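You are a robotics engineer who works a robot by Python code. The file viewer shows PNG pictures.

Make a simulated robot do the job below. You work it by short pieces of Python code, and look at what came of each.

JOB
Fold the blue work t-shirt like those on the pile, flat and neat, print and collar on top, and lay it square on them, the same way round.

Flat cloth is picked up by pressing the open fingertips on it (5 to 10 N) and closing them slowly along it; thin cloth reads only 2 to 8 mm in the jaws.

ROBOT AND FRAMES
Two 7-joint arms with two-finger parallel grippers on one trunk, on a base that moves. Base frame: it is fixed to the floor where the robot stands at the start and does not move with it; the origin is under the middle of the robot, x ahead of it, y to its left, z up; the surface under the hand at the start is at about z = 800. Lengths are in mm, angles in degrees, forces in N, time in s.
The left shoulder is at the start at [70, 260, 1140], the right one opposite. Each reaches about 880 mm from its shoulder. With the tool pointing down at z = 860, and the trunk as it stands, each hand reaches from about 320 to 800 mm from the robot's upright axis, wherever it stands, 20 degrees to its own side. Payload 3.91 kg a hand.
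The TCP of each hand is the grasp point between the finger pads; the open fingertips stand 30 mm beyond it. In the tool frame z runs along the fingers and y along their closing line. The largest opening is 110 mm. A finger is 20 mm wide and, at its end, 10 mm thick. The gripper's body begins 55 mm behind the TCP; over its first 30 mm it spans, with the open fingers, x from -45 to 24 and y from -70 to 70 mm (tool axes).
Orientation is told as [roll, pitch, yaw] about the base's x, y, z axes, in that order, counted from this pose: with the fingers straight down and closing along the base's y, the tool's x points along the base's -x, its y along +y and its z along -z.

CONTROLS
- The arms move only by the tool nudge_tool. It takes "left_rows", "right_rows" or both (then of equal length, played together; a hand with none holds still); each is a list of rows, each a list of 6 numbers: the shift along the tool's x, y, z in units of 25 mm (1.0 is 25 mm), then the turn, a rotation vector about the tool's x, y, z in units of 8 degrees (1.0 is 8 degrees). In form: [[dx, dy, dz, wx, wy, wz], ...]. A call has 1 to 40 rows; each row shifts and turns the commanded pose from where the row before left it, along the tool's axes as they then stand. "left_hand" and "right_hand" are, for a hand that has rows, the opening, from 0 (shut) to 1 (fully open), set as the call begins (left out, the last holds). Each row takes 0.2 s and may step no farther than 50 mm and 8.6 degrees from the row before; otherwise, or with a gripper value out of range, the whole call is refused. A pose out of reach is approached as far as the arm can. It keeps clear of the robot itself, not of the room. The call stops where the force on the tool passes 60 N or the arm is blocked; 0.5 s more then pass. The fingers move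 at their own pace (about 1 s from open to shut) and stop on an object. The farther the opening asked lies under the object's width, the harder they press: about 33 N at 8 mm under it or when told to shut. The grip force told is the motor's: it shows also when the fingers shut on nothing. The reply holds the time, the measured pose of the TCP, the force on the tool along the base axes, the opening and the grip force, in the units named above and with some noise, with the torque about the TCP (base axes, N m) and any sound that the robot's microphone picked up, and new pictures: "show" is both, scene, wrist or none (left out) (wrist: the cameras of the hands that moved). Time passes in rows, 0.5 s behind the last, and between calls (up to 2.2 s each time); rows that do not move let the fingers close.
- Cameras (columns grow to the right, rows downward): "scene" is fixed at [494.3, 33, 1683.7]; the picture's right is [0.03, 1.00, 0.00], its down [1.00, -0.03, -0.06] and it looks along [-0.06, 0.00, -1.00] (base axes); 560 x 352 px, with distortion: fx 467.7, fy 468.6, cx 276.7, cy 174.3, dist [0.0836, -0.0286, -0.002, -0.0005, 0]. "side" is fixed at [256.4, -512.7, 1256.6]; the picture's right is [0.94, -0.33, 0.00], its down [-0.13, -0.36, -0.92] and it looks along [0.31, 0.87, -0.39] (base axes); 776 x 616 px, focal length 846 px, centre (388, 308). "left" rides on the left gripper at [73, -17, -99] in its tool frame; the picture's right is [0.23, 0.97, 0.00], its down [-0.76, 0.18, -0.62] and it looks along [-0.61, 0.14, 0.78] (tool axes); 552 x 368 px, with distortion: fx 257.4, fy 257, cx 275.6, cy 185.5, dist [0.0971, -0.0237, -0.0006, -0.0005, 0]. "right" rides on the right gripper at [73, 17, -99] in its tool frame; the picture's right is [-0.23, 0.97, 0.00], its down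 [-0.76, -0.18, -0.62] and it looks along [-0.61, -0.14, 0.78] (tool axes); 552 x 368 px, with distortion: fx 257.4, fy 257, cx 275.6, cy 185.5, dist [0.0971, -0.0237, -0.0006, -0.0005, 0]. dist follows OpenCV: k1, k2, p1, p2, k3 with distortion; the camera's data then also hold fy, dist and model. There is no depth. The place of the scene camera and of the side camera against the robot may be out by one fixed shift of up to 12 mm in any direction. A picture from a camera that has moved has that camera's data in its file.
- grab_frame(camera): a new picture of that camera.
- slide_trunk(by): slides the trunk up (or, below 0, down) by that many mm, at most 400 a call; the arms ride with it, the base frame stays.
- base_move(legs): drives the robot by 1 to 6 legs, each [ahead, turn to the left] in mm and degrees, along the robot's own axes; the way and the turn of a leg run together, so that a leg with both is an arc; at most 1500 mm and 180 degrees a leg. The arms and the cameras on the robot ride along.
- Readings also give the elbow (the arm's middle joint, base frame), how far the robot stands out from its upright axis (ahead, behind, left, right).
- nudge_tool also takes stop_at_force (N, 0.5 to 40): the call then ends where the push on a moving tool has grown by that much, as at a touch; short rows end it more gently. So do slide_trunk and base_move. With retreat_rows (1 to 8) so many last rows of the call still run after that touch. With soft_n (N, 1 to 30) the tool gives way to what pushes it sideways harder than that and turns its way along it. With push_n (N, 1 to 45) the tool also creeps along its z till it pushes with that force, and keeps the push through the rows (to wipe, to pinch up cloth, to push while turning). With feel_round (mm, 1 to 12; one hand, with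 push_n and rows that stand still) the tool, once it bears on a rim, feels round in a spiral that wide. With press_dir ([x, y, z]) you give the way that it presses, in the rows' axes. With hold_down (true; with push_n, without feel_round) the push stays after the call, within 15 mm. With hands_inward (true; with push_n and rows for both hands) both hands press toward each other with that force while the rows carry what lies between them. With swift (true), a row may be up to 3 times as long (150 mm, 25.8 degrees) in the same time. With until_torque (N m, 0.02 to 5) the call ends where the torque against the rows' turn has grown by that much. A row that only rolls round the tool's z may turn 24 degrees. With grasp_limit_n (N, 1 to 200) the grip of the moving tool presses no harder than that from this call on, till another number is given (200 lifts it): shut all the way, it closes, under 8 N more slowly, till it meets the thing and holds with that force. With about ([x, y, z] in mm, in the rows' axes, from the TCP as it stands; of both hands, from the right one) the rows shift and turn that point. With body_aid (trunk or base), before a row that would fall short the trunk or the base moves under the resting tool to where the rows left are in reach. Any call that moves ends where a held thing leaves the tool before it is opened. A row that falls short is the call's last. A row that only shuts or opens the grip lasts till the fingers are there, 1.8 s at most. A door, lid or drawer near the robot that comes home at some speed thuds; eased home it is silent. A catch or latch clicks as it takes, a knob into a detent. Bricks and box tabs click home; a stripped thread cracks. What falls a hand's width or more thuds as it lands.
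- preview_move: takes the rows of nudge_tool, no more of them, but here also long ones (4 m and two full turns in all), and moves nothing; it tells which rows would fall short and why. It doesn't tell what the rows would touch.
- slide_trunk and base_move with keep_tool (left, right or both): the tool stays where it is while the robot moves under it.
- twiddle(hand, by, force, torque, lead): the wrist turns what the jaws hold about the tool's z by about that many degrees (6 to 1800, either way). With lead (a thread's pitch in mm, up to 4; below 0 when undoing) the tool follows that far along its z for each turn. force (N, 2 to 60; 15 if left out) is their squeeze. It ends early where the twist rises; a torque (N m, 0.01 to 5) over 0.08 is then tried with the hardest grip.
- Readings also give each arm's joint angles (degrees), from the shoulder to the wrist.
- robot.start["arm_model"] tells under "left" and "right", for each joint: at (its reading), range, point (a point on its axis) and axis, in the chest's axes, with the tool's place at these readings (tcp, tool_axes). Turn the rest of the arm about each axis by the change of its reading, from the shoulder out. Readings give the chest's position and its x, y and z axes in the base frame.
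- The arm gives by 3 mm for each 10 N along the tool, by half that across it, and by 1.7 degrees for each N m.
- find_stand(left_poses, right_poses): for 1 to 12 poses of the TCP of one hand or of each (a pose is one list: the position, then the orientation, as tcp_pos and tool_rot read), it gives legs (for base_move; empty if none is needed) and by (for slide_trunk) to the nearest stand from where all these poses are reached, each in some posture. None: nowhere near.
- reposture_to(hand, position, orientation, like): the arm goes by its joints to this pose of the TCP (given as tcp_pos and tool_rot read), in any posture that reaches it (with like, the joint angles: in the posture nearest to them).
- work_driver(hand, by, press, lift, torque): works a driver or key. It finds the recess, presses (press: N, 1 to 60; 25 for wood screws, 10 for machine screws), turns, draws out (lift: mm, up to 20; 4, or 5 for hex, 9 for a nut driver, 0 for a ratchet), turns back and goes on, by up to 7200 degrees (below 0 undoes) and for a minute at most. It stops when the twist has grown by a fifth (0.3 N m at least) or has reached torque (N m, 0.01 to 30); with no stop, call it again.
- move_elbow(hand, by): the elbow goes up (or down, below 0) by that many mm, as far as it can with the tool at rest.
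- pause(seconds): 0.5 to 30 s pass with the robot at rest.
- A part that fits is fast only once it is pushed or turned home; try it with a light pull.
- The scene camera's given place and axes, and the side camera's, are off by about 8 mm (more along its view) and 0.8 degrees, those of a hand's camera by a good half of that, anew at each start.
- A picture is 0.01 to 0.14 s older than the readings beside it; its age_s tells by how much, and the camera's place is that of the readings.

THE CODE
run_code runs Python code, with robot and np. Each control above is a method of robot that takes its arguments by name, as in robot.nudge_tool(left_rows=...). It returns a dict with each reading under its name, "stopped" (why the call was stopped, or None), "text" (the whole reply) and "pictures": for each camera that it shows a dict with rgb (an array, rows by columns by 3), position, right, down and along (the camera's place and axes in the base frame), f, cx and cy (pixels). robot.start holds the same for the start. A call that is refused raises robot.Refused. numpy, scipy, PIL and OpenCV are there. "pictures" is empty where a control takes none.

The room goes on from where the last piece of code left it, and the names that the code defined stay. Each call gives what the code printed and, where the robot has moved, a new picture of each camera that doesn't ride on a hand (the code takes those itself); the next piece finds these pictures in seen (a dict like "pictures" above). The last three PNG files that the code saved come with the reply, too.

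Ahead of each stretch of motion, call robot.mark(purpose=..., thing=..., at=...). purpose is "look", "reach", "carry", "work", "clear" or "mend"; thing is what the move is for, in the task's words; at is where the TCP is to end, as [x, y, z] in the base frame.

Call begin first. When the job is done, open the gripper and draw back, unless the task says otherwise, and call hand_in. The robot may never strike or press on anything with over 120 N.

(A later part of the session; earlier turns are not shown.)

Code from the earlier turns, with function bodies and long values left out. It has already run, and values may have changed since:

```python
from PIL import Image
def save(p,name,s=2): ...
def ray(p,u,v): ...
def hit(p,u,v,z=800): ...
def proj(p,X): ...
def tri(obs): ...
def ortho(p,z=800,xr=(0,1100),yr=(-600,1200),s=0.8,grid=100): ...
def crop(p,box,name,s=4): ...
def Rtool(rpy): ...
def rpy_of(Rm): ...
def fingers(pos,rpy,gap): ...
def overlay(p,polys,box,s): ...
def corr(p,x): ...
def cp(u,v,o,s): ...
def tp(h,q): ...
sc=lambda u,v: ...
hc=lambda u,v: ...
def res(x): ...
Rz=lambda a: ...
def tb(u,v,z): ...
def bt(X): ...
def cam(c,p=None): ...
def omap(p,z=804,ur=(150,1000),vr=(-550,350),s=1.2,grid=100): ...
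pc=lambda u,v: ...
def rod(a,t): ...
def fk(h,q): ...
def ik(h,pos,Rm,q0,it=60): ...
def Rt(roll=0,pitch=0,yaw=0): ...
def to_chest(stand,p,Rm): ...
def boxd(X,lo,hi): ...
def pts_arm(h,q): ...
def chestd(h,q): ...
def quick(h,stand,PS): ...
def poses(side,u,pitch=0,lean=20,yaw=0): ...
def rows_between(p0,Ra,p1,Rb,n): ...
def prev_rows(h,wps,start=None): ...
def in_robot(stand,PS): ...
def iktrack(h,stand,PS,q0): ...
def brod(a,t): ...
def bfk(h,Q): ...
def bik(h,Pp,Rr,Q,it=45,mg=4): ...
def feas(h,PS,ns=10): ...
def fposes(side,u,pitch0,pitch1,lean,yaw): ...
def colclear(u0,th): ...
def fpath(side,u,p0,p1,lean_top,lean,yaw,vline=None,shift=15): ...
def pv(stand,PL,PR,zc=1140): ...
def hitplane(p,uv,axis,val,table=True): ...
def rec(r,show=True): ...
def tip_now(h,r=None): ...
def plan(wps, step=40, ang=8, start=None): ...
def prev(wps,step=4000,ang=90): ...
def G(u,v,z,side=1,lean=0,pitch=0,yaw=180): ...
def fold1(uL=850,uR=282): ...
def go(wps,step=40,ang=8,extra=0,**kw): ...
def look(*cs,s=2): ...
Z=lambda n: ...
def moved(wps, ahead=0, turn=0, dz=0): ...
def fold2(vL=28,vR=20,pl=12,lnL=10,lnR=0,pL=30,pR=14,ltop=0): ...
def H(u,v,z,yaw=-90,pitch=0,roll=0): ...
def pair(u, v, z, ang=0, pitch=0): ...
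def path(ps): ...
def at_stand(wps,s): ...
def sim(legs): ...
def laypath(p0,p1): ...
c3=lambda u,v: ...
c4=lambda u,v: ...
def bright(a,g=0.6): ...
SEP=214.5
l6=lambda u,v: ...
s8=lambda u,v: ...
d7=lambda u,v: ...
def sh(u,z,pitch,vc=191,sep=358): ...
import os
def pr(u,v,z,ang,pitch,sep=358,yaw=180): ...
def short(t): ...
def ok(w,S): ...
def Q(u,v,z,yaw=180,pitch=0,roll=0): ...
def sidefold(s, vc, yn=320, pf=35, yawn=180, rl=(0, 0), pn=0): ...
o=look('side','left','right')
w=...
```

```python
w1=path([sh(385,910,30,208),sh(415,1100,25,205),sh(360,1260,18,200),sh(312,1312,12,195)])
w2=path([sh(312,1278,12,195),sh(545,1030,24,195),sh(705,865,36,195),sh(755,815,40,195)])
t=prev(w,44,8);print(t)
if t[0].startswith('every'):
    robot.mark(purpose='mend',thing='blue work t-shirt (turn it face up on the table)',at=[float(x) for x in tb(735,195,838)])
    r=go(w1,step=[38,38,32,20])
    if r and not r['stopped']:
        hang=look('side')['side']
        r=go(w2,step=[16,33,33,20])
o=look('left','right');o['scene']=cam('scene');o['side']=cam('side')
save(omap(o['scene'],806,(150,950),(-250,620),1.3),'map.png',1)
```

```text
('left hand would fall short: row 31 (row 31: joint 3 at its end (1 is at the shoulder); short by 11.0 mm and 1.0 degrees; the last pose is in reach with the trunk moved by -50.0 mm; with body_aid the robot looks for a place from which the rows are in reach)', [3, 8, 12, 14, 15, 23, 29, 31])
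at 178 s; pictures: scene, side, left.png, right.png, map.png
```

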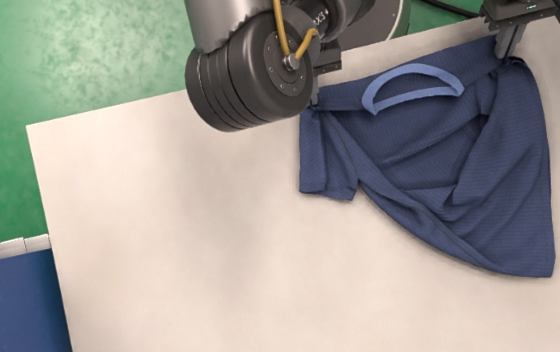

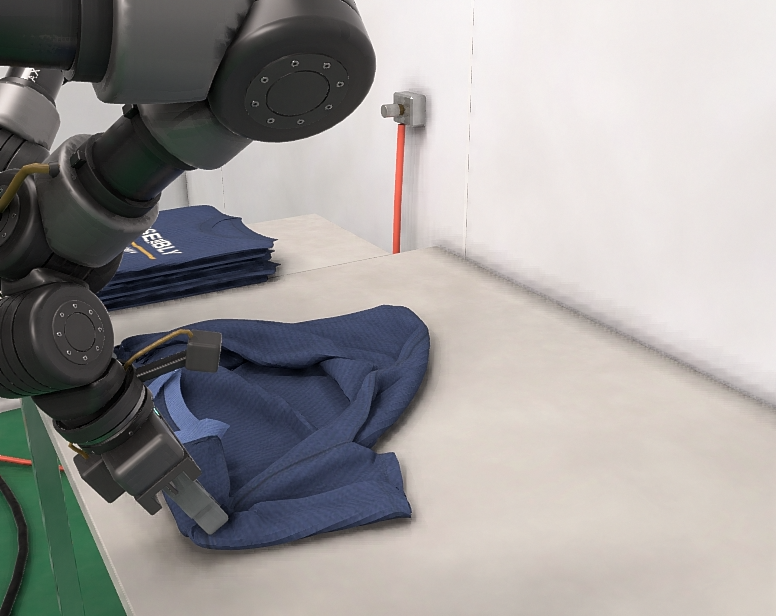

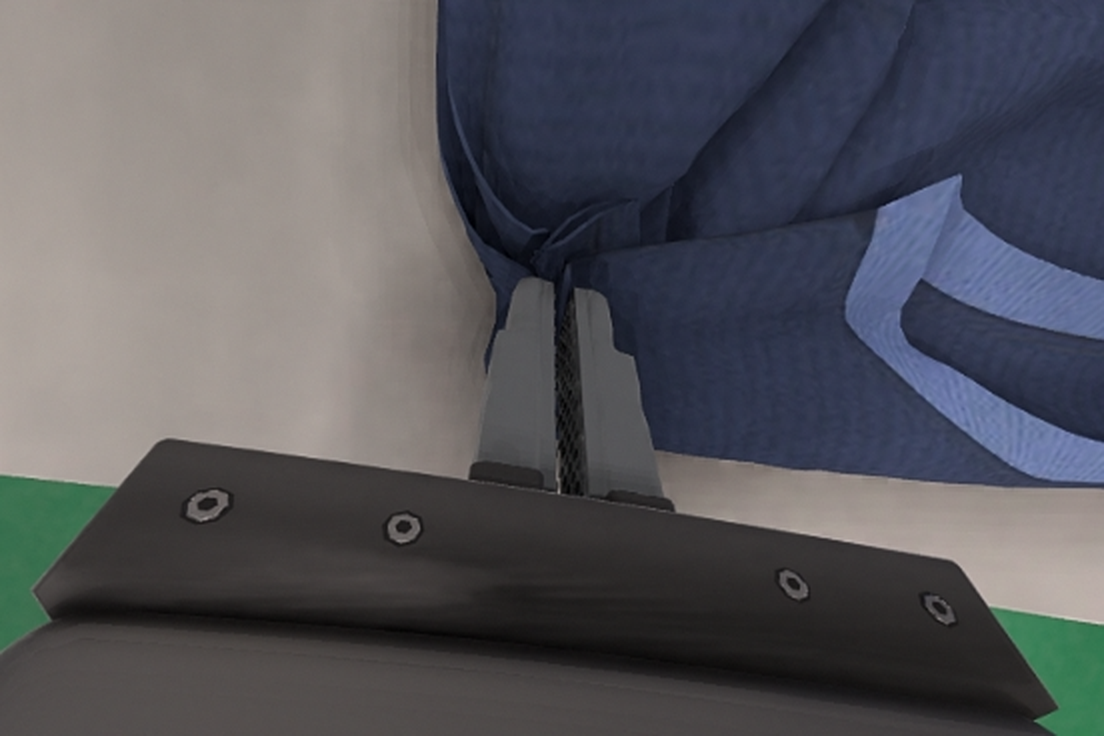

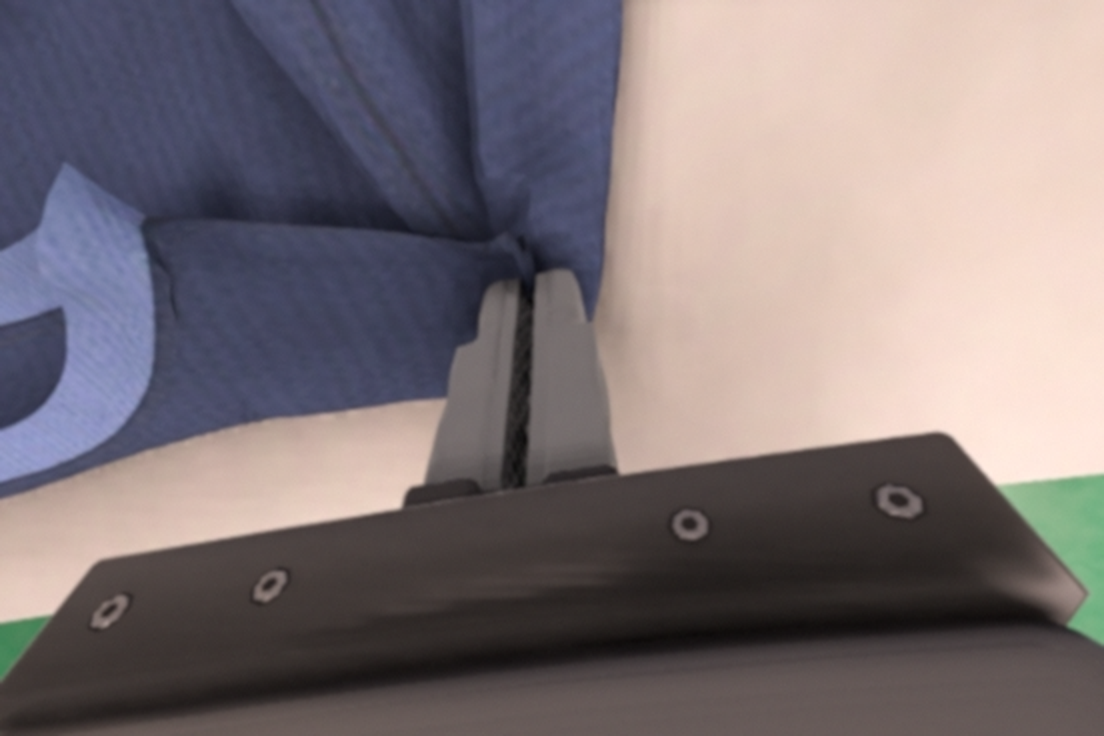

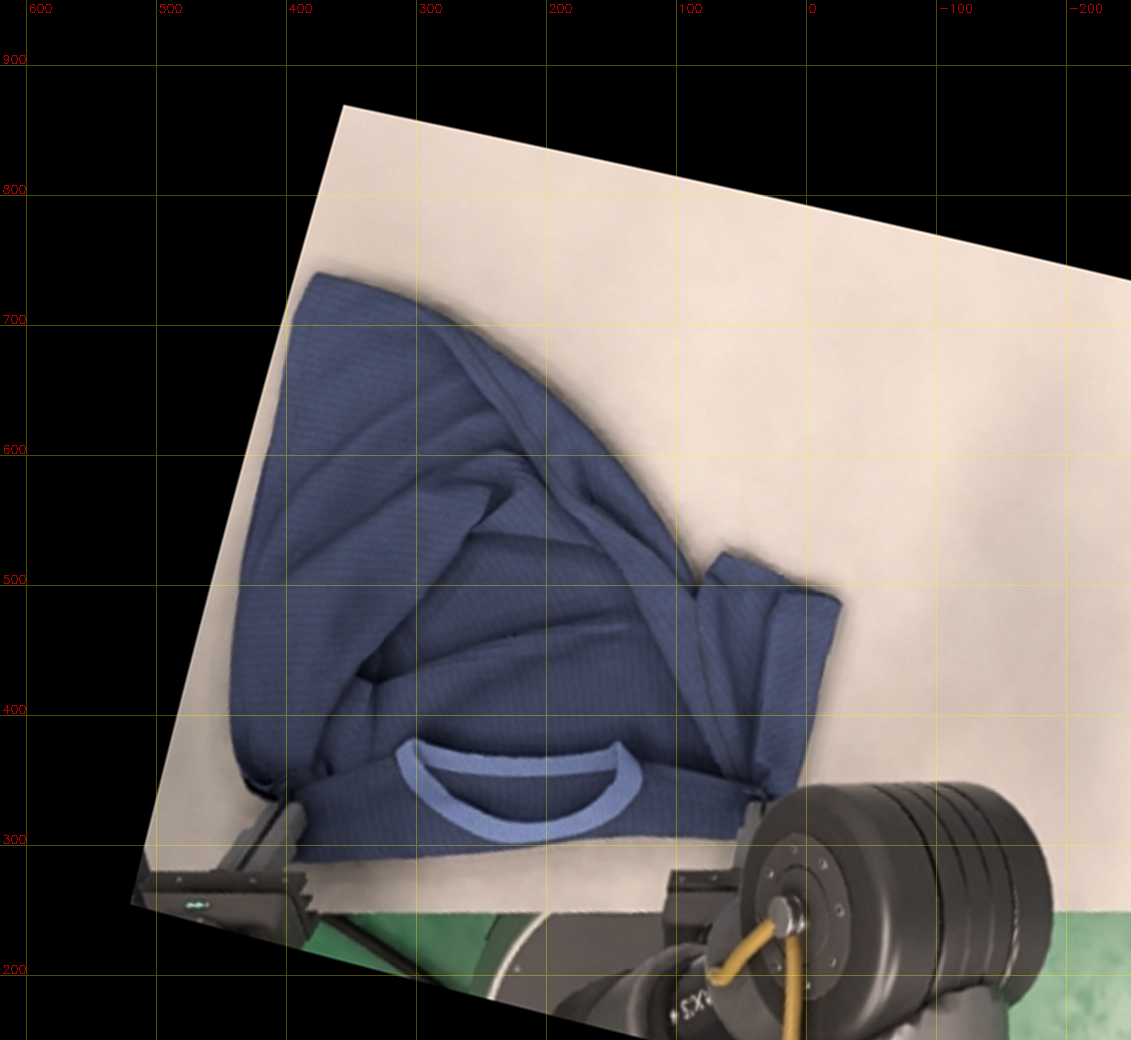

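```python
w1=path([sh(385,910,30,208),sh(415,1100,25,205),sh(360,1260,18,200),sh(312,1312,12,195)])
w2=path([sh(312,1278,12,195),sh(545,1030,24,195),sh(700,865,37,195),sh(748,815,43,195)])
t=prev({h:w1[h]+w2[h] for h in w1},44,8);print(t)
if t[0].startswith('every'):
    robot.mark(purpose='mend',thing='blue work t-shirt (turn it face up on the table)',at=[float(x) for x in tb(728,195,837)])
    r=go(w1,step=[38,38,32,20])
    if r and not r['stopped']:
        hang=cam('side')
        r=go(w2,step=[16,33,33,20])
    o=look('left','right');o['scene']=cam('scene');o['side']=cam('side')
    save(omap(o['scene'],806,(150,950),(-250,620),1.3),'map.png',1)
```

```text
('every row is in reach', [3, 8, 12, 14, 15, 23, 29, 31])
t 182.8 stopped None
  left tip [ 313.4  374.9 1313.8] z [ 0.21 -0.   -0.98] y [ 0. -1.  0.] F [ 0.4 -0.4 -0.4] gap 4.5 33.4 q [157, 25, -107, 118, -71, 47, 3]
  right tip [ 311.    17.8 1312.1] z [ 0.21  0.   -0.98] y [ 0. -1.  0.] F [-0.2  0.6 -1.5] gap 3.0 32.8 q [158, 29, -108, 121, -74, 46, 1]
  base [-84. 208.] 0.4 chest z 1259.4
t 188.5 stopped None
  left tip [742.8 376.5 816.3] z [ 0.68  0.   -0.73] y [ 0. -1. -0.] F [-0.5 -1.2  6.8] gap 4.5 33.4 q [73, -1, -124, 24, -25, -6, -49]
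  right tip [748.4  12.8 816.6] z [ 0.68 -0.   -0.73] y [-0.01 -1.   -0.  ] F [-1.   1.8  4.4] gap 3.0 32.9 q [75, 4, -124, 30, -24, -8, -48]
  base [-84. 208.] 0.4 chest z 1260.3
at 189 s; pictures: scene, side, left.png, right.png, map.png
```

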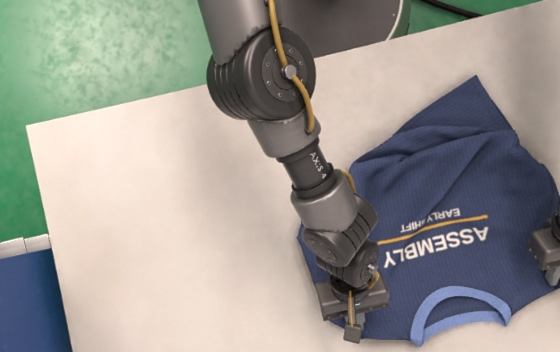

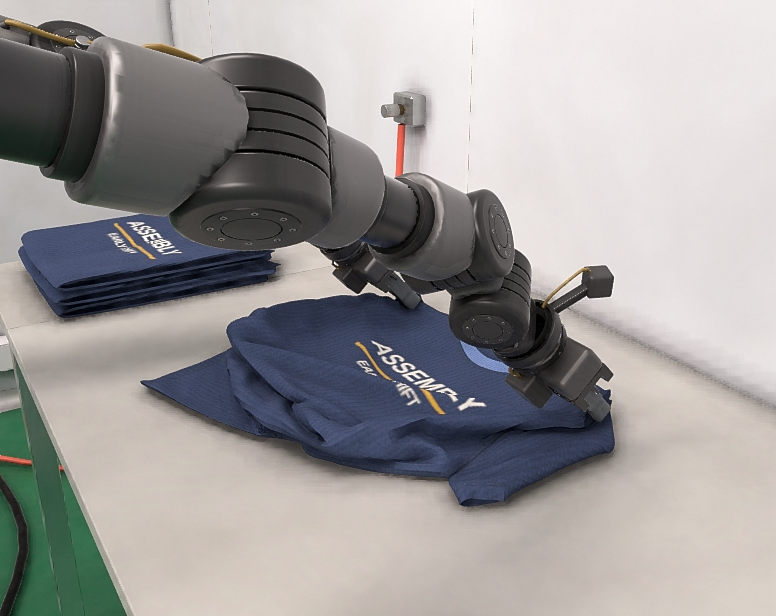

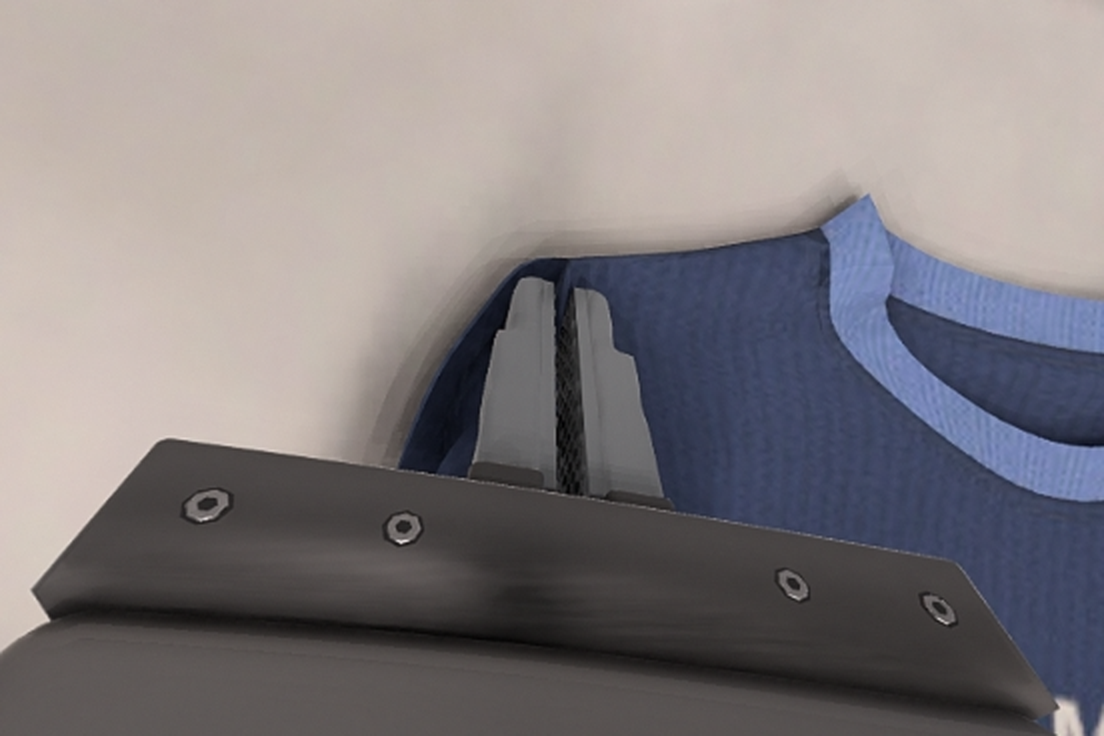

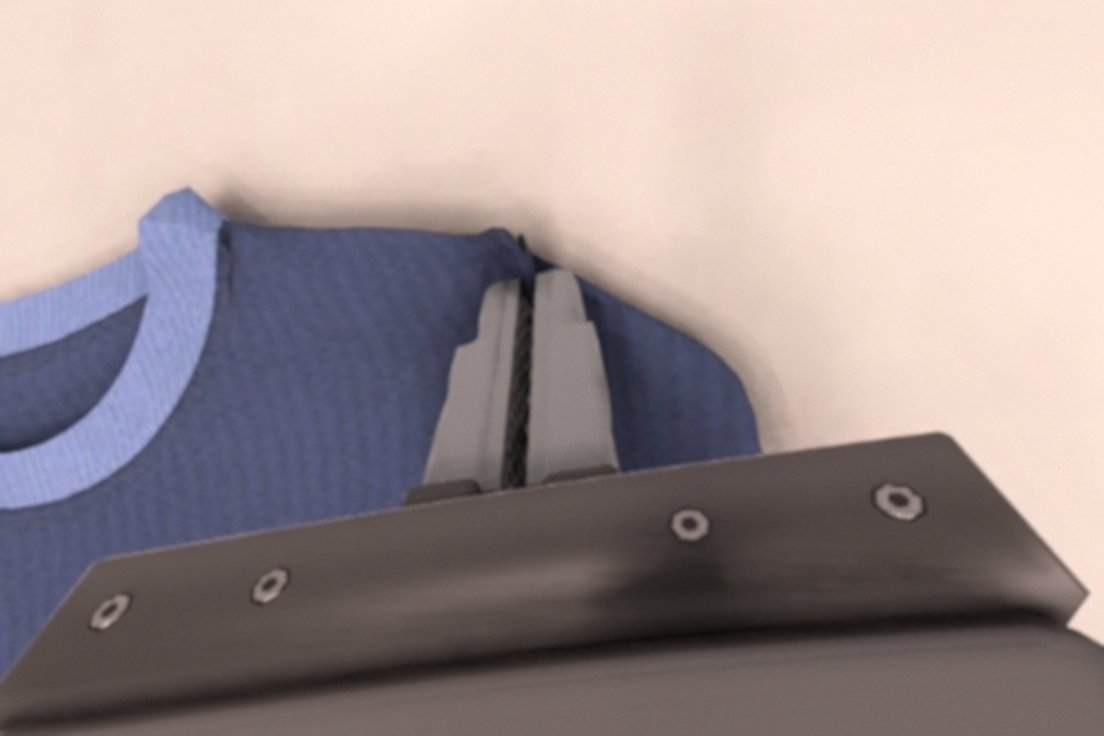

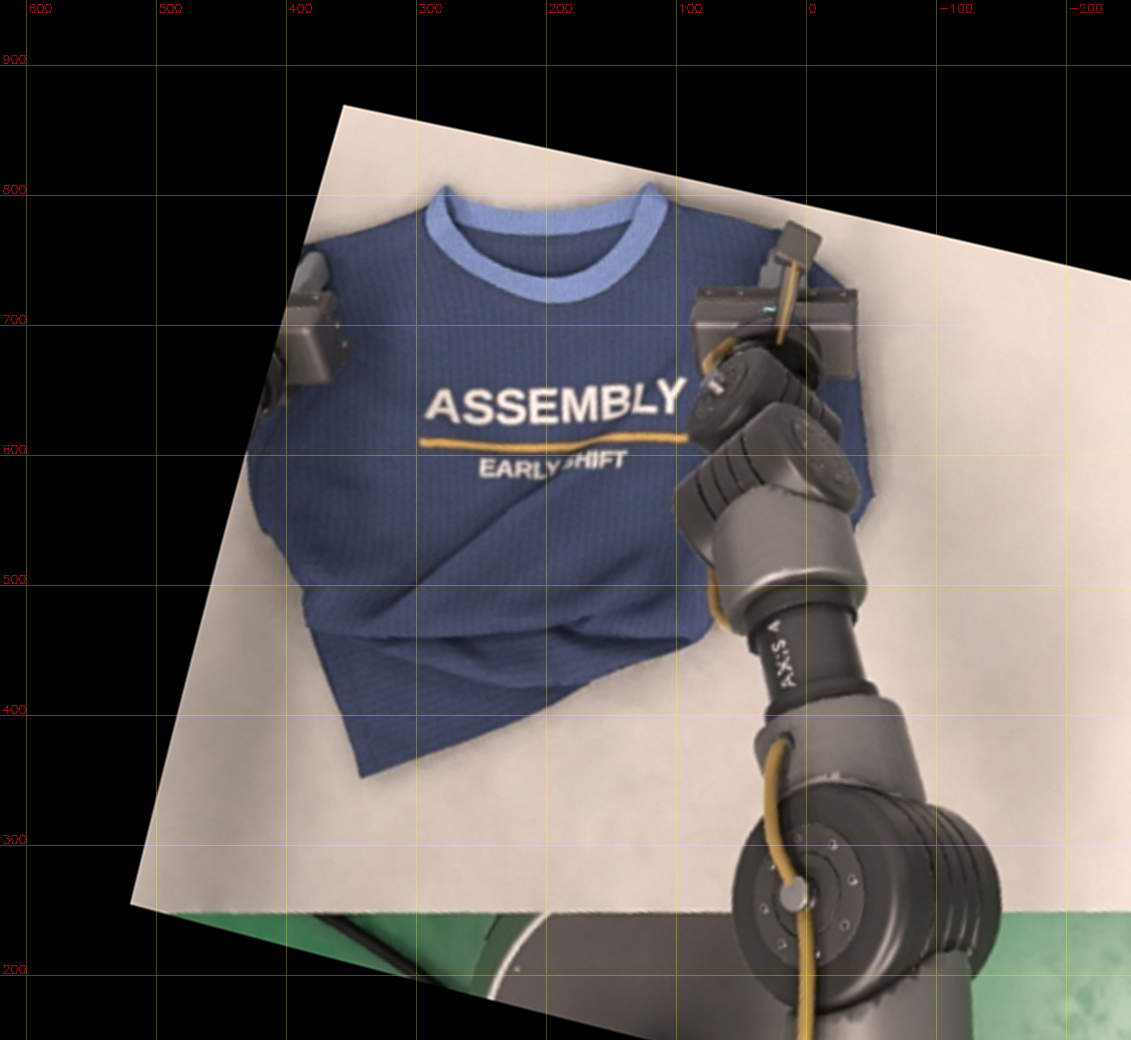

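```python
fs=sorted(os.listdir('pics'));print(len(fs),fs[:6],fs[-6:])
import shutil;print(shutil.which('gcc'),shutil.which('cc'),os.cpu_count())
try:
    import numba;print('numba')
except Exception as e:print(e)
for k,v in list(globals().items()):
    if isinstance(v,dict) and ('rgb' in v or any(isinstance(x,dict) and 'rgb' in x for x in v.values())):
        print(k,[(kk,bt(x['position']).round().tolist()) for kk,x in v.items() if isinstance(x,dict) and 'rgb' in x] or bt(v['position']).round())
```

```text
474 ['000_left.json', '000_left.png', '000_right.json', '000_right.png', '000_scene.json', '000_scene.png'] ['995_side.json', '995_side.png', '999_scene.json', '999_scene.png', '999_side.json', '999_side.png']
None None 2
No module named 'numba'
seen [('scene', [491.0, -63.0, 1684.0]), ('side', [152.0, -553.0, 1257.0])]
P [('scene', [491.0, -63.0, 1684.0]), ('side', [152.0, -553.0, 1257.0]), ('left', [515.0, 226.0, 1231.0]), ('right', [276.0, -145.0, 1185.0])]
p [('scene', [491.0, -63.0, 1684.0]), ('right', [276.0, -145.0, 1185.0]), ('left', [515.0, 226.0, 1231.0]), ('side', [152.0, -553.0, 1257.0])]
D [ 152. -553. 1257.]
L [ 515.  226. 1231.]
R [ 276. -145. 1185.]
o [('left', [715.0, 397.0, 963.0]), ('right', [713.0, -10.0, 960.0]), ('scene', [493.0, -60.0, 1685.0]), ('side', [155.0, -544.0, 1256.0])]
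C [('scene', [493.0, -60.0, 1685.0]), ('side', [155.0, -544.0, 1256.0]), ('left', [509.0, 224.0, 1230.0]), ('right', [277.0, -139.0, 1183.0])]
Dc [ 155. -544. 1256.]
Sc [ 493.  -60. 1685.]
P1 [('scene', [493.0, -60.0, 1685.0]), ('side', [155.0, -544.0, 1256.0]), ('left', [167.0, 744.0, 1290.0]), ('right', [391.0, 380.0, 1244.0])]
L1 [ 167.  744. 1290.]
R1 [ 391.  380. 1244.]
Sn [ 493.  -60. 1685.]
Dn [ 155. -544. 1256.]
Lc [ 618.  395. 1042.]
Rc [ 606.   -3. 1037.]
Sa [ 493.  -60. 1685.]
Da [ 155. -544. 1256.]
Dm [ 155. -544. 1256.]
Lp [ 278.  920. 1066.]
Rp [ 326.  691. 1073.]
Lq [ 411.  927. 1284.]
Rq [ 480.  687. 1290.]
hang [ 155. -544. 1256.]
at 189 s; pictures: none, as the robot has not moved
```

```python
from PIL import ImageDraw
fl=sorted([f for f in os.listdir('pics') if f.endswith('_side.png')],key=lambda f:os.path.getmtime('pics/'+f))
print(len(fl),[f[:-9] for f in fl])
keep=[];last=None
for f in fl:
    a=np.array(Image.open('pics/'+f).convert('L').resize((97,77)),float)
    if last is None or np.abs(a-last).mean()>2.0: keep.append(f)
    last=a
print(len(keep))
W,Hh=310,246;cols=6;im=Image.new('RGB',(W*cols,Hh*((len(keep)+cols-1)//cols)))
for i,f in enumerate(keep):
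    t=Image.open('pics/'+f).convert('RGB').resize((W,Hh));ImageDraw.Draw(t).text((4,4),f[:-9],fill=(255,0,0));im.paste(t,((i%cols)*W,(i//cols)*Hh))
im.save('sheet.png')
```

```text
82 ['983', '794', '756', '649', '837', '999', '010', '1004', '992', '579', '003', '531', '526', '821', '550', '749', '822', '517', '776', '801', '501', '843', '652', '545', '656', '802', '866', '597', '809', '784', '505', '001', '762', '896', '988', '859', '604', '610', '512', '853', '586', '1015', '783', '540', '815', '769', '790', '808', '830', '508', '622', '564', '775', '219', '1009', '789', '026', '1016', '1005', '520', '634', '524', '591', '658', '617', '638', '828', '556', '539', '967', '860', '770', '864', '763', '360', '013', '627', '000', '557', '995', '877', '924']
78
at 189 s; pictures: none, as the robot has not moved
```

```python
fl=sorted(fl,key=lambda f:int(f.split('_')[0]))
keep=[];last=None
for f in fl:
    a=np.array(Image.open('pics/'+f).convert('L').resize((97,77)),float)
    if last is None or np.abs(a-last).mean()>5.0: keep.append(f);last=a
print(len(keep))
W,Hh=310,246;cols=6;im=Image.new('RGB',(W*cols,Hh*((len(keep)+cols-1)//cols)))
for i,f in enumerate(keep):
    t=Image.open('pics/'+f).convert('RGB').resize((W,Hh));ImageDraw.Draw(t).text((4,4),f[:-9],fill=(255,0,0));im.paste(t,((i%cols)*W,(i//cols)*Hh))
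im.save('sheet2.png')
```

```text
35
at 189 s; pictures: sheet2.png
```

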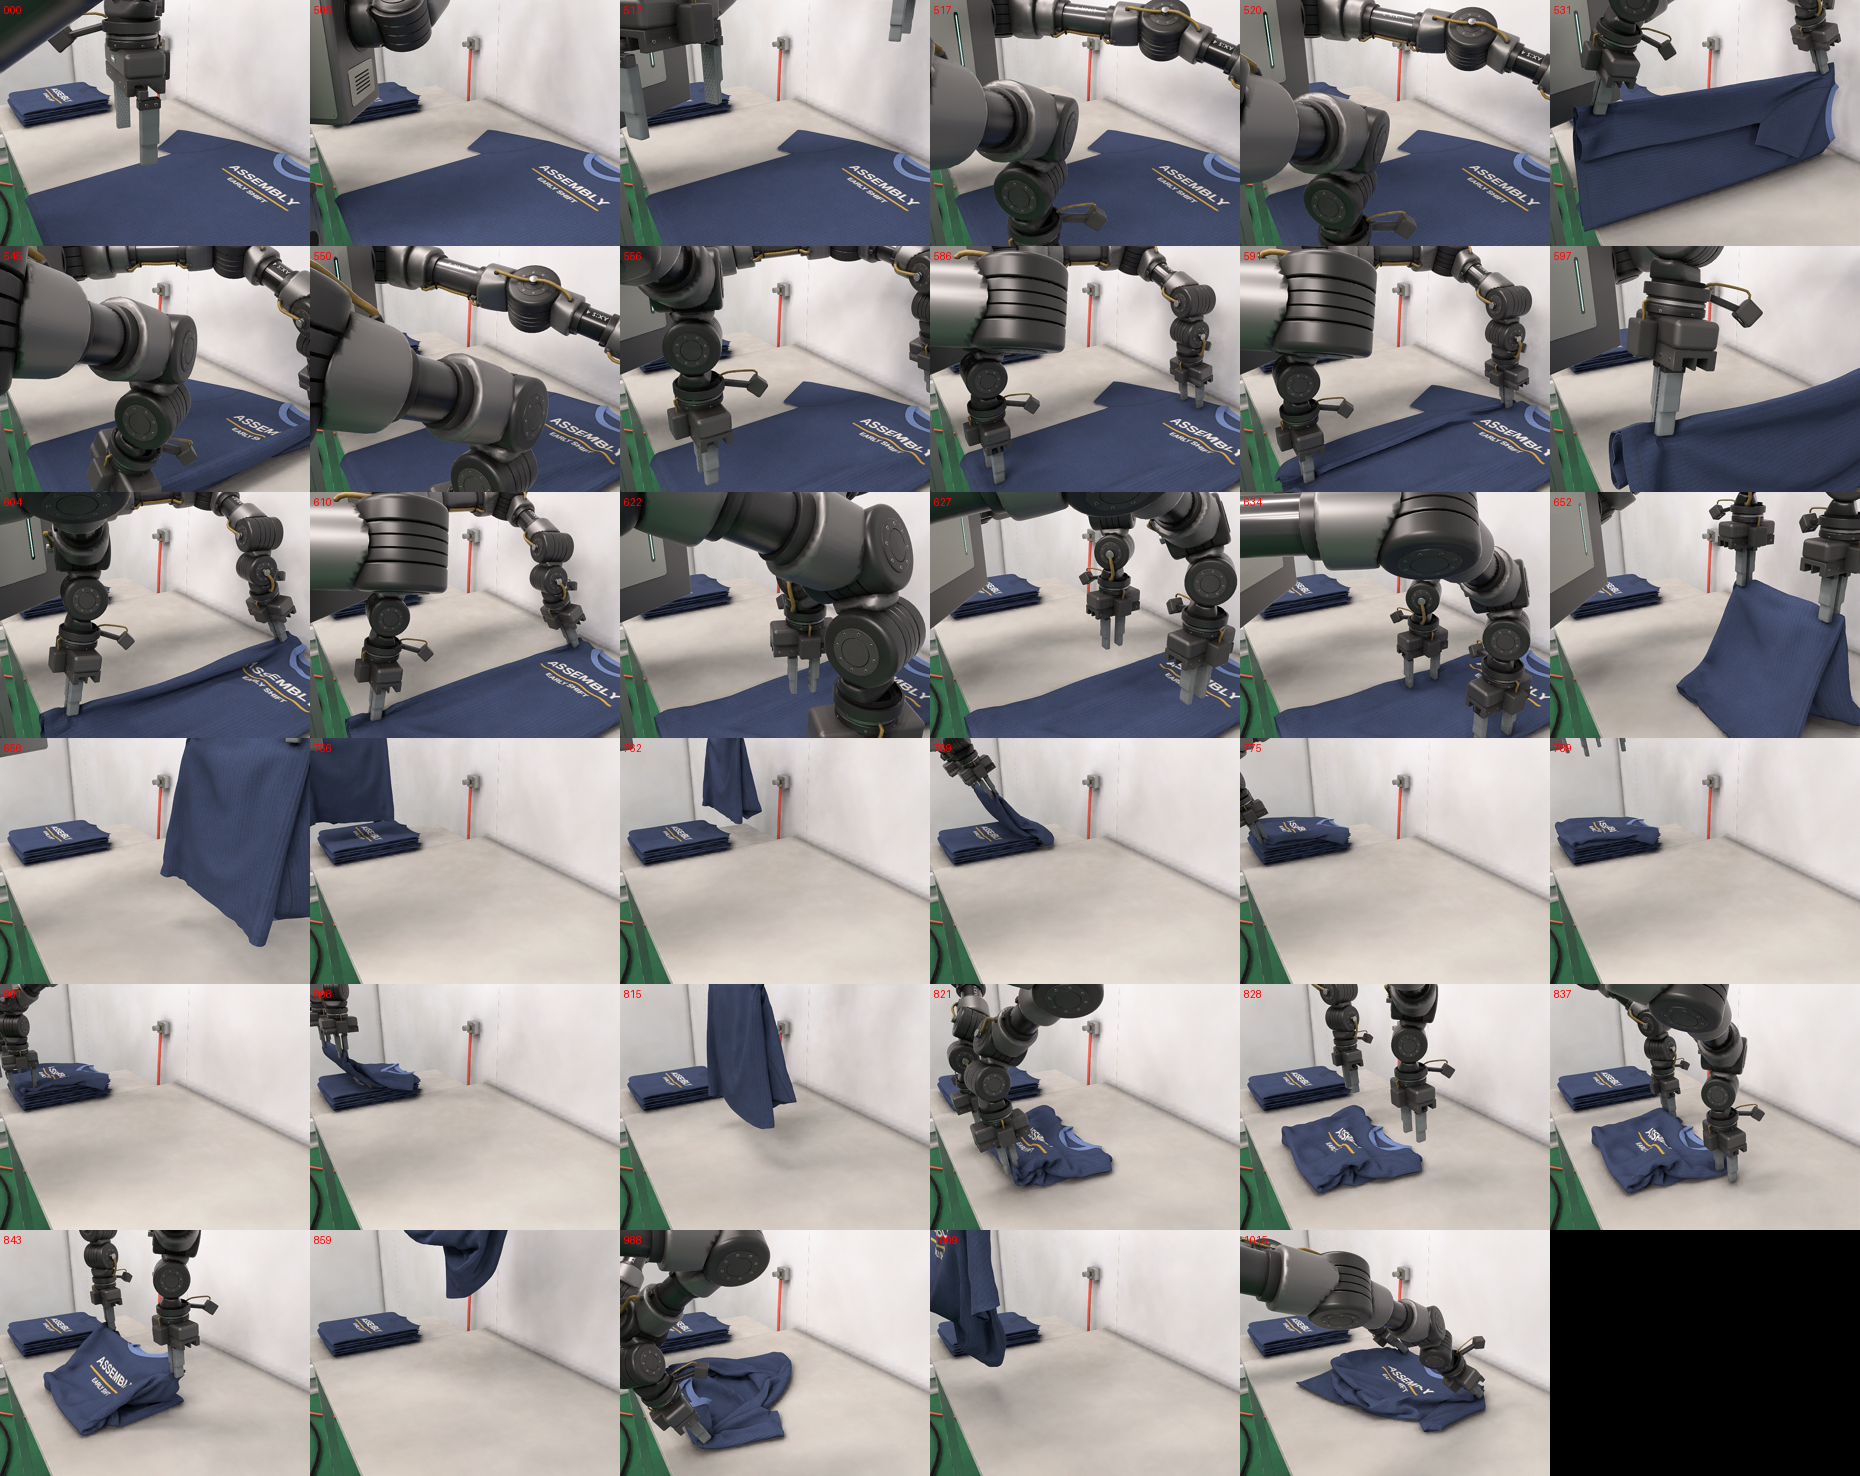

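```python
al=sorted([f for f in os.listdir('pics') if f.endswith('.png')],key=lambda f:int(f.split('_')[0]))
print([f[:-4] for f in al if 615<=int(f.split('_')[0])<=845])
def sheet(names,name,cols=2,W=776):
    ims=[Image.open('pics/'+n+'.png').convert('RGB') for n in names];ims=[Image.fromarray(bright(np.array(i),.75)).resize((W,int(W*i.height/i.width)),Image.LANCZOS) for i in ims]
    Hh=max(i.height for i in ims);im=Image.new('RGB',(W*cols,Hh*((len(ims)+cols-1)//cols)))
    for i,t in enumerate(ims):ImageDraw.Draw(t).text((4,4),names[i],fill=(255,0,0));im.paste(t,((i%cols)*W,(i//cols)*Hh))
    im.save(name)
sheet(['652_side','656_side','756_side','762_side'],'s1.png')
names=[f[:-4] for f in al if 776<=int(f.split('_')[0])<=796 and ('left' in f or 'right' in f)][-4:]
sheet(names,'s2.png')
a=np.array(Image.open('pics/789_side.png').convert('RGB'));crop(bright(a,.7),(0,160,330,350),'s3.png',4)
```

```text
['617_scene', '617_side', '621_scene', '622_side', '623_scene', '624_left', '625_right', '626_scene', '627_scene', '627_side', '632_left', '633_right', '634_scene', '634_side', '636_left', '637_right', '638_side', '638_scene', '649_side', '649_scene', '652_side', '654_left', '655_right', '656_scene', '656_side', '657_scene', '658_side', '749_side', '749_scene', '753_scene', '754_left', '755_right', '756_side', '756_scene', '760_left', '761_right', '762_side', '763_scene', '763_side', '767_left', '768_right', '769_side', '770_scene', '770_side', '773_left', '774_right', '775_side', '776_side', '776_scene', '781_left', '782_right', '783_side', '784_scene', '784_side', '787_left', '788_right', '789_side', '790_side', '790_scene', '794_side', '794_scene', '799_left', '800_right', '801_side', '802_side', '802_scene', '806_left', '807_right', '808_side', '809_side', '809_scene',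 '812_scene', '813_left', '814_right', '815_side', '815_scene', '819_left', '820_right', '821_side', '822_side', '822_scene', '823_scene', '826_left', '827_right', '828_scene', '828_side', '829_scene', '830_side', '835_left', '836_right', '837_side', '837_scene', '841_left', '842_right', '843_side', '843_scene']
at 189 s; pictures: s1.png, s2.png, s3.png
```

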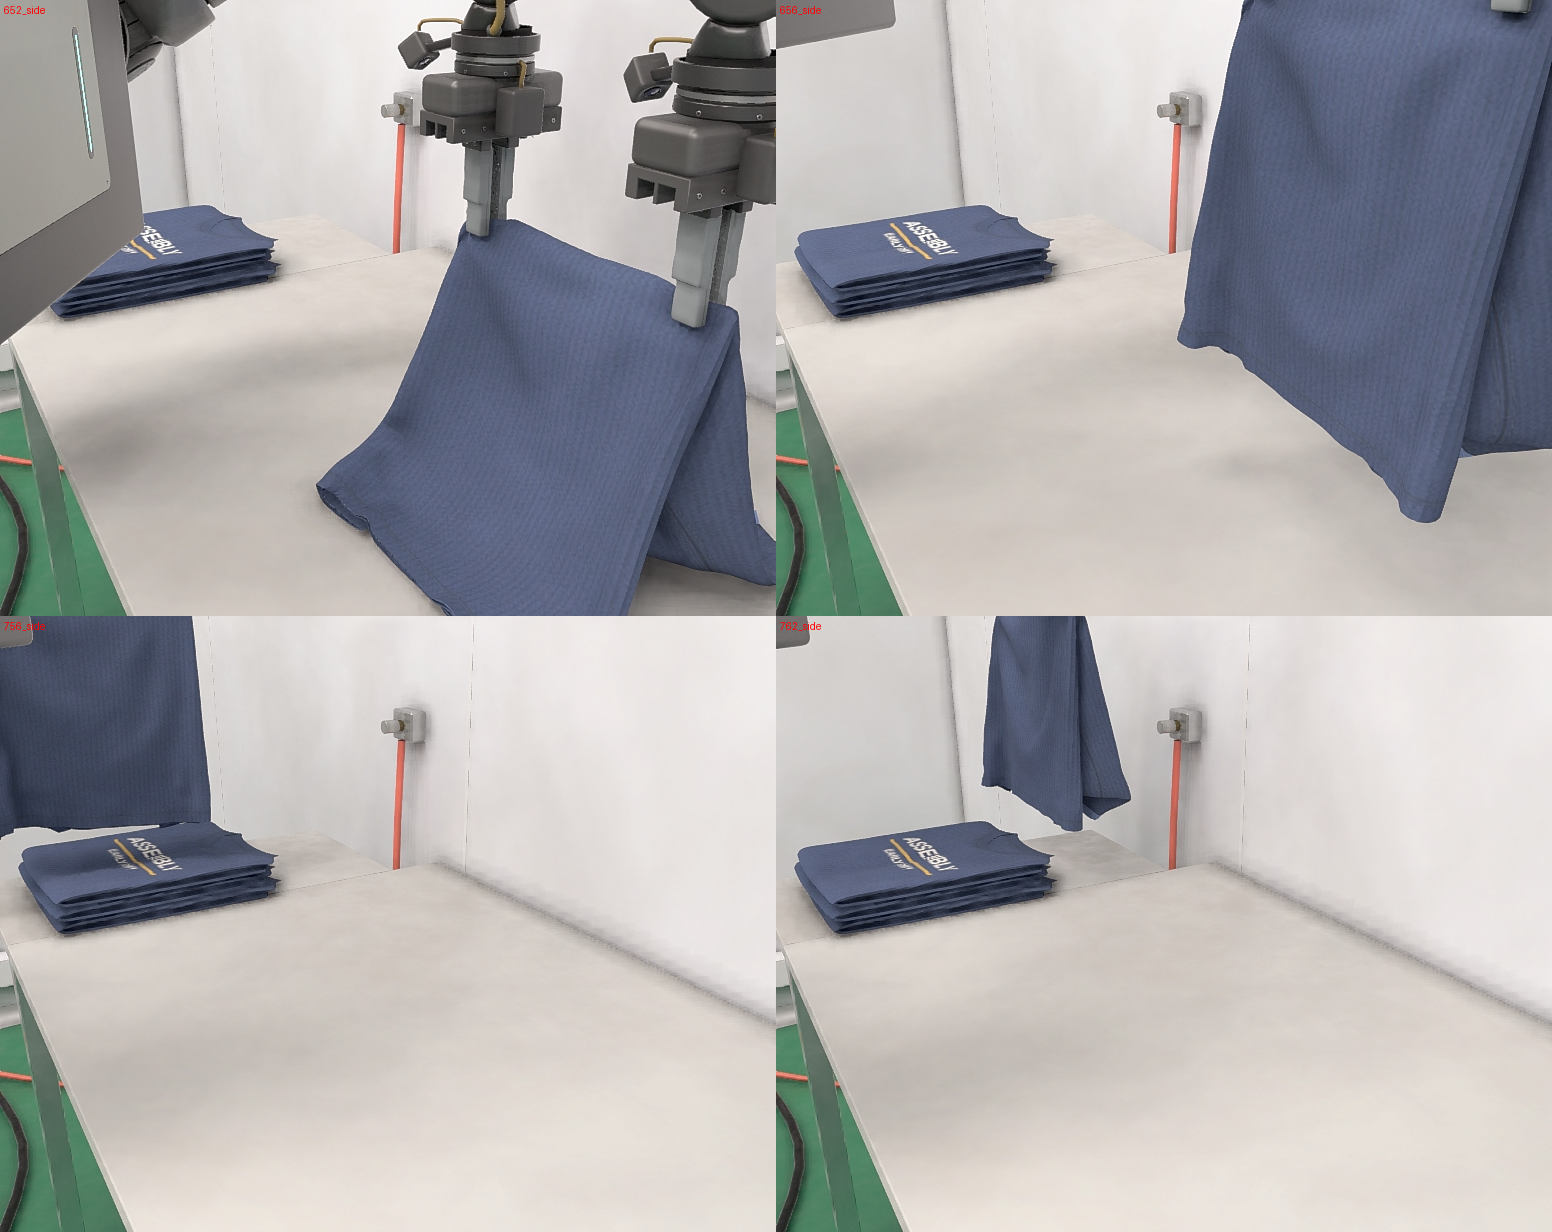

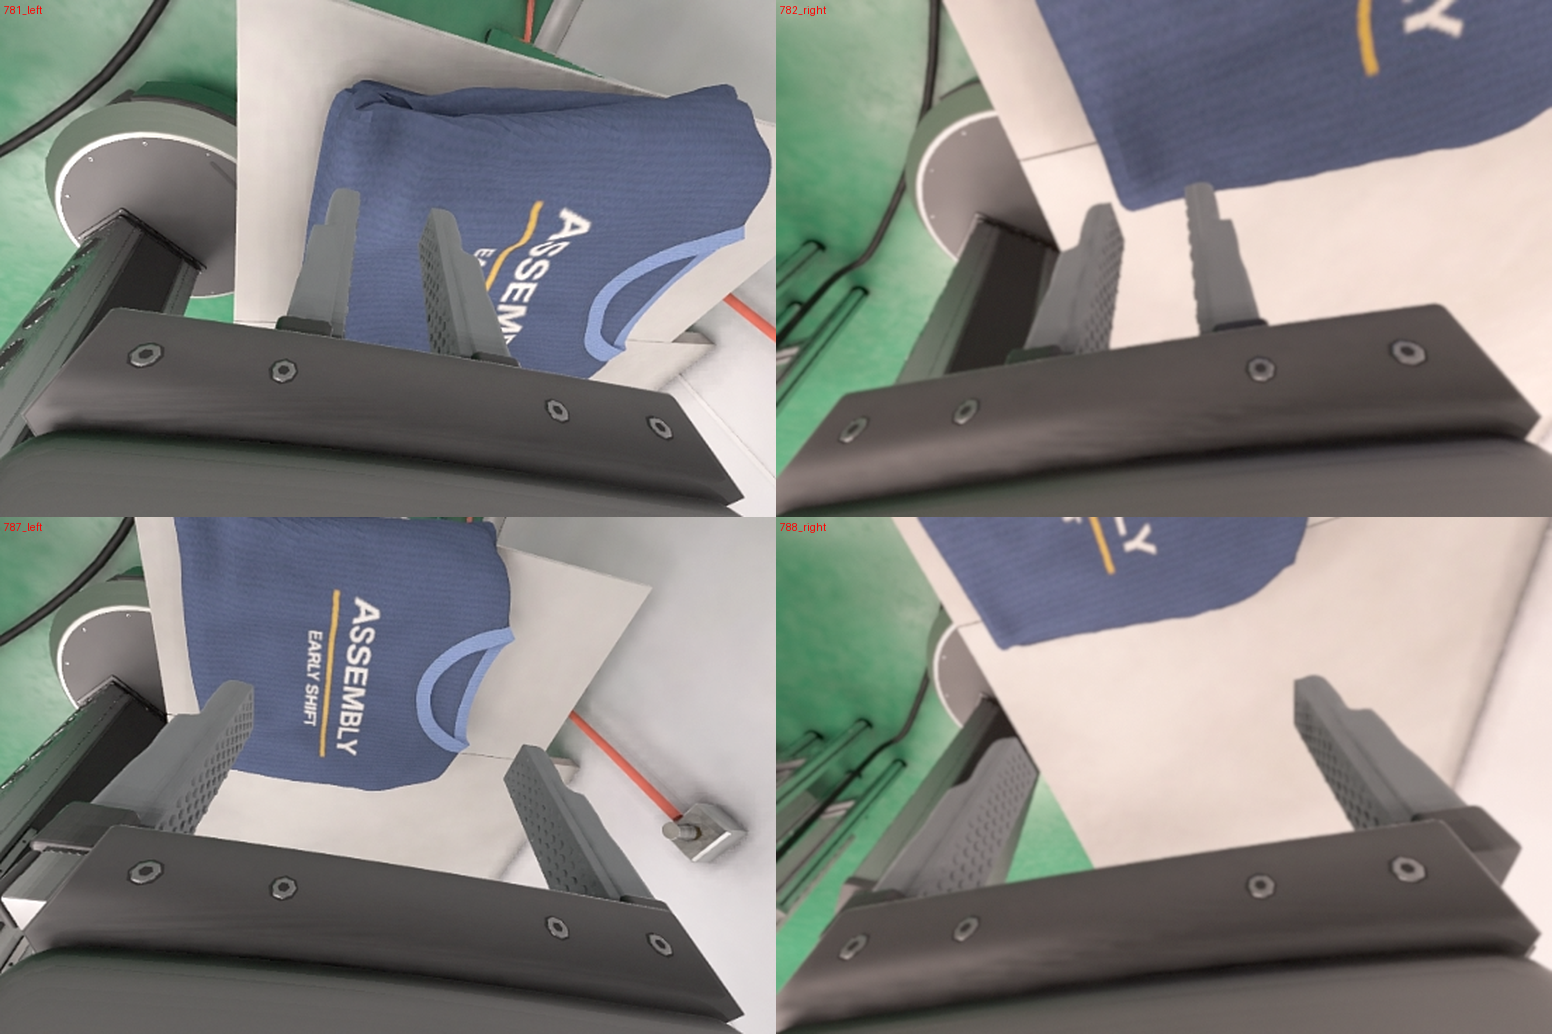

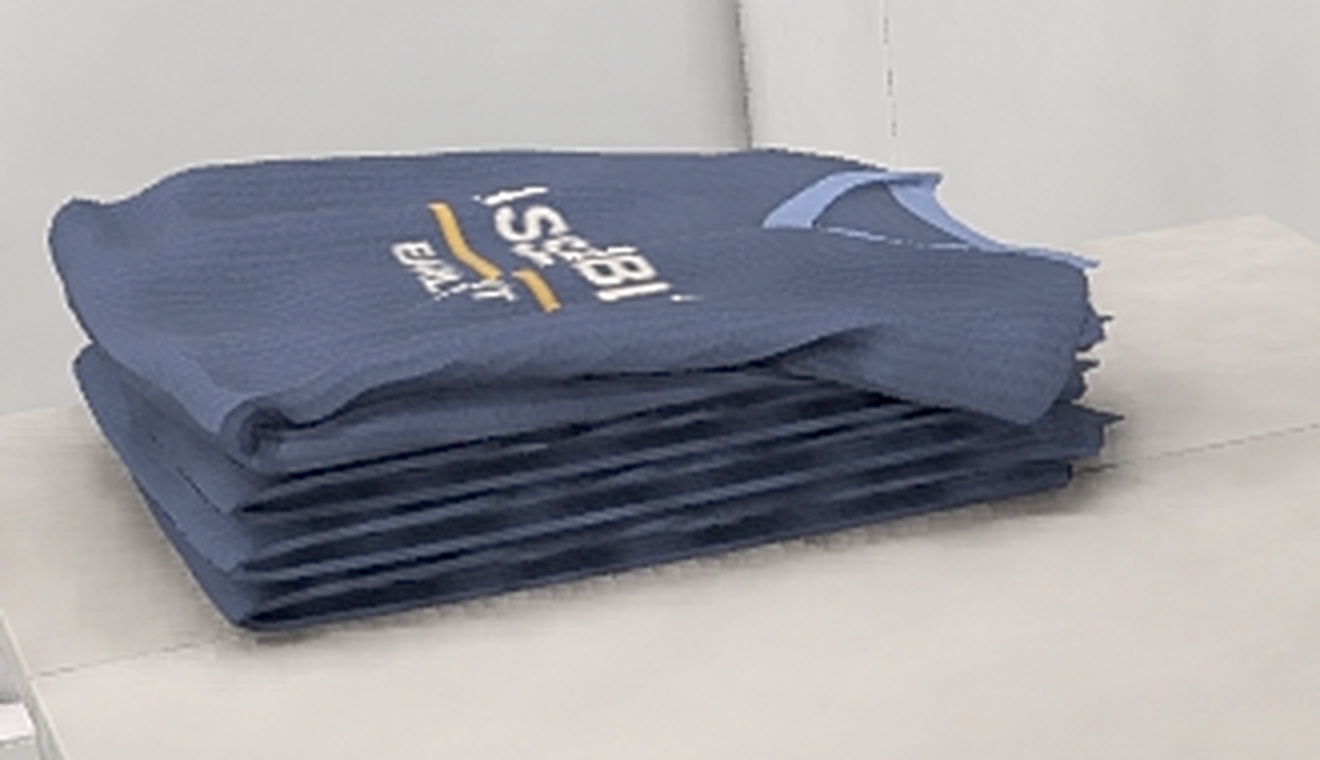

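```python
D_=o['side']
for z in(840,860,880,900,920):
    print(z,[hitplane(D_,uv,2,z).tolist() for uv in[(207,169),(302,212),(354,183)]],[hitplane(D_,uv,2,z).tolist() for uv in[(404,343),(650,520)]])
sheet(['617_scene','621_scene','656_scene','828_scene'],'s1.png')
sheet(['815_side','828_side','843_side','837_side'],'s2.png')
save(bright(hang['rgb'],.75),'s3.png',1.2)
```

```text
840 [[752.0, 1211.0, 840.0], [780.0, 795.0, 840.0], [963.0, 934.0, 840.0]] [[637.0, 223.0, 840.0], [626.0, -169.0, 840.0]]
860 [[723.0, 1127.0, 860.0], [750.0, 731.0, 860.0], [924.0, 863.0, 860.0]] [[614.0, 186.0, 860.0], [603.0, -187.0, 860.0]]
880 [[694.0, 1042.0, 880.0], [720.0, 667.0, 880.0], [885.0, 792.0, 880.0]] [[591.0, 149.0, 880.0], [580.0, -205.0, 880.0]]
900 [[666.0, 958.0, 900.0], [690.0, 602.0, 900.0], [846.0, 721.0, 900.0]] [[568.0, 112.0, 900.0], [558.0, -223.0, 900.0]]
920 [[637.0, 874.0, 920.0], [660.0, 538.0, 920.0], [808.0, 650.0, 920.0]] [[545.0, 76.0, 920.0], [535.0, -241.0, 920.0]]
at 189 s; pictures: s1.png, s2.png, s3.png
```

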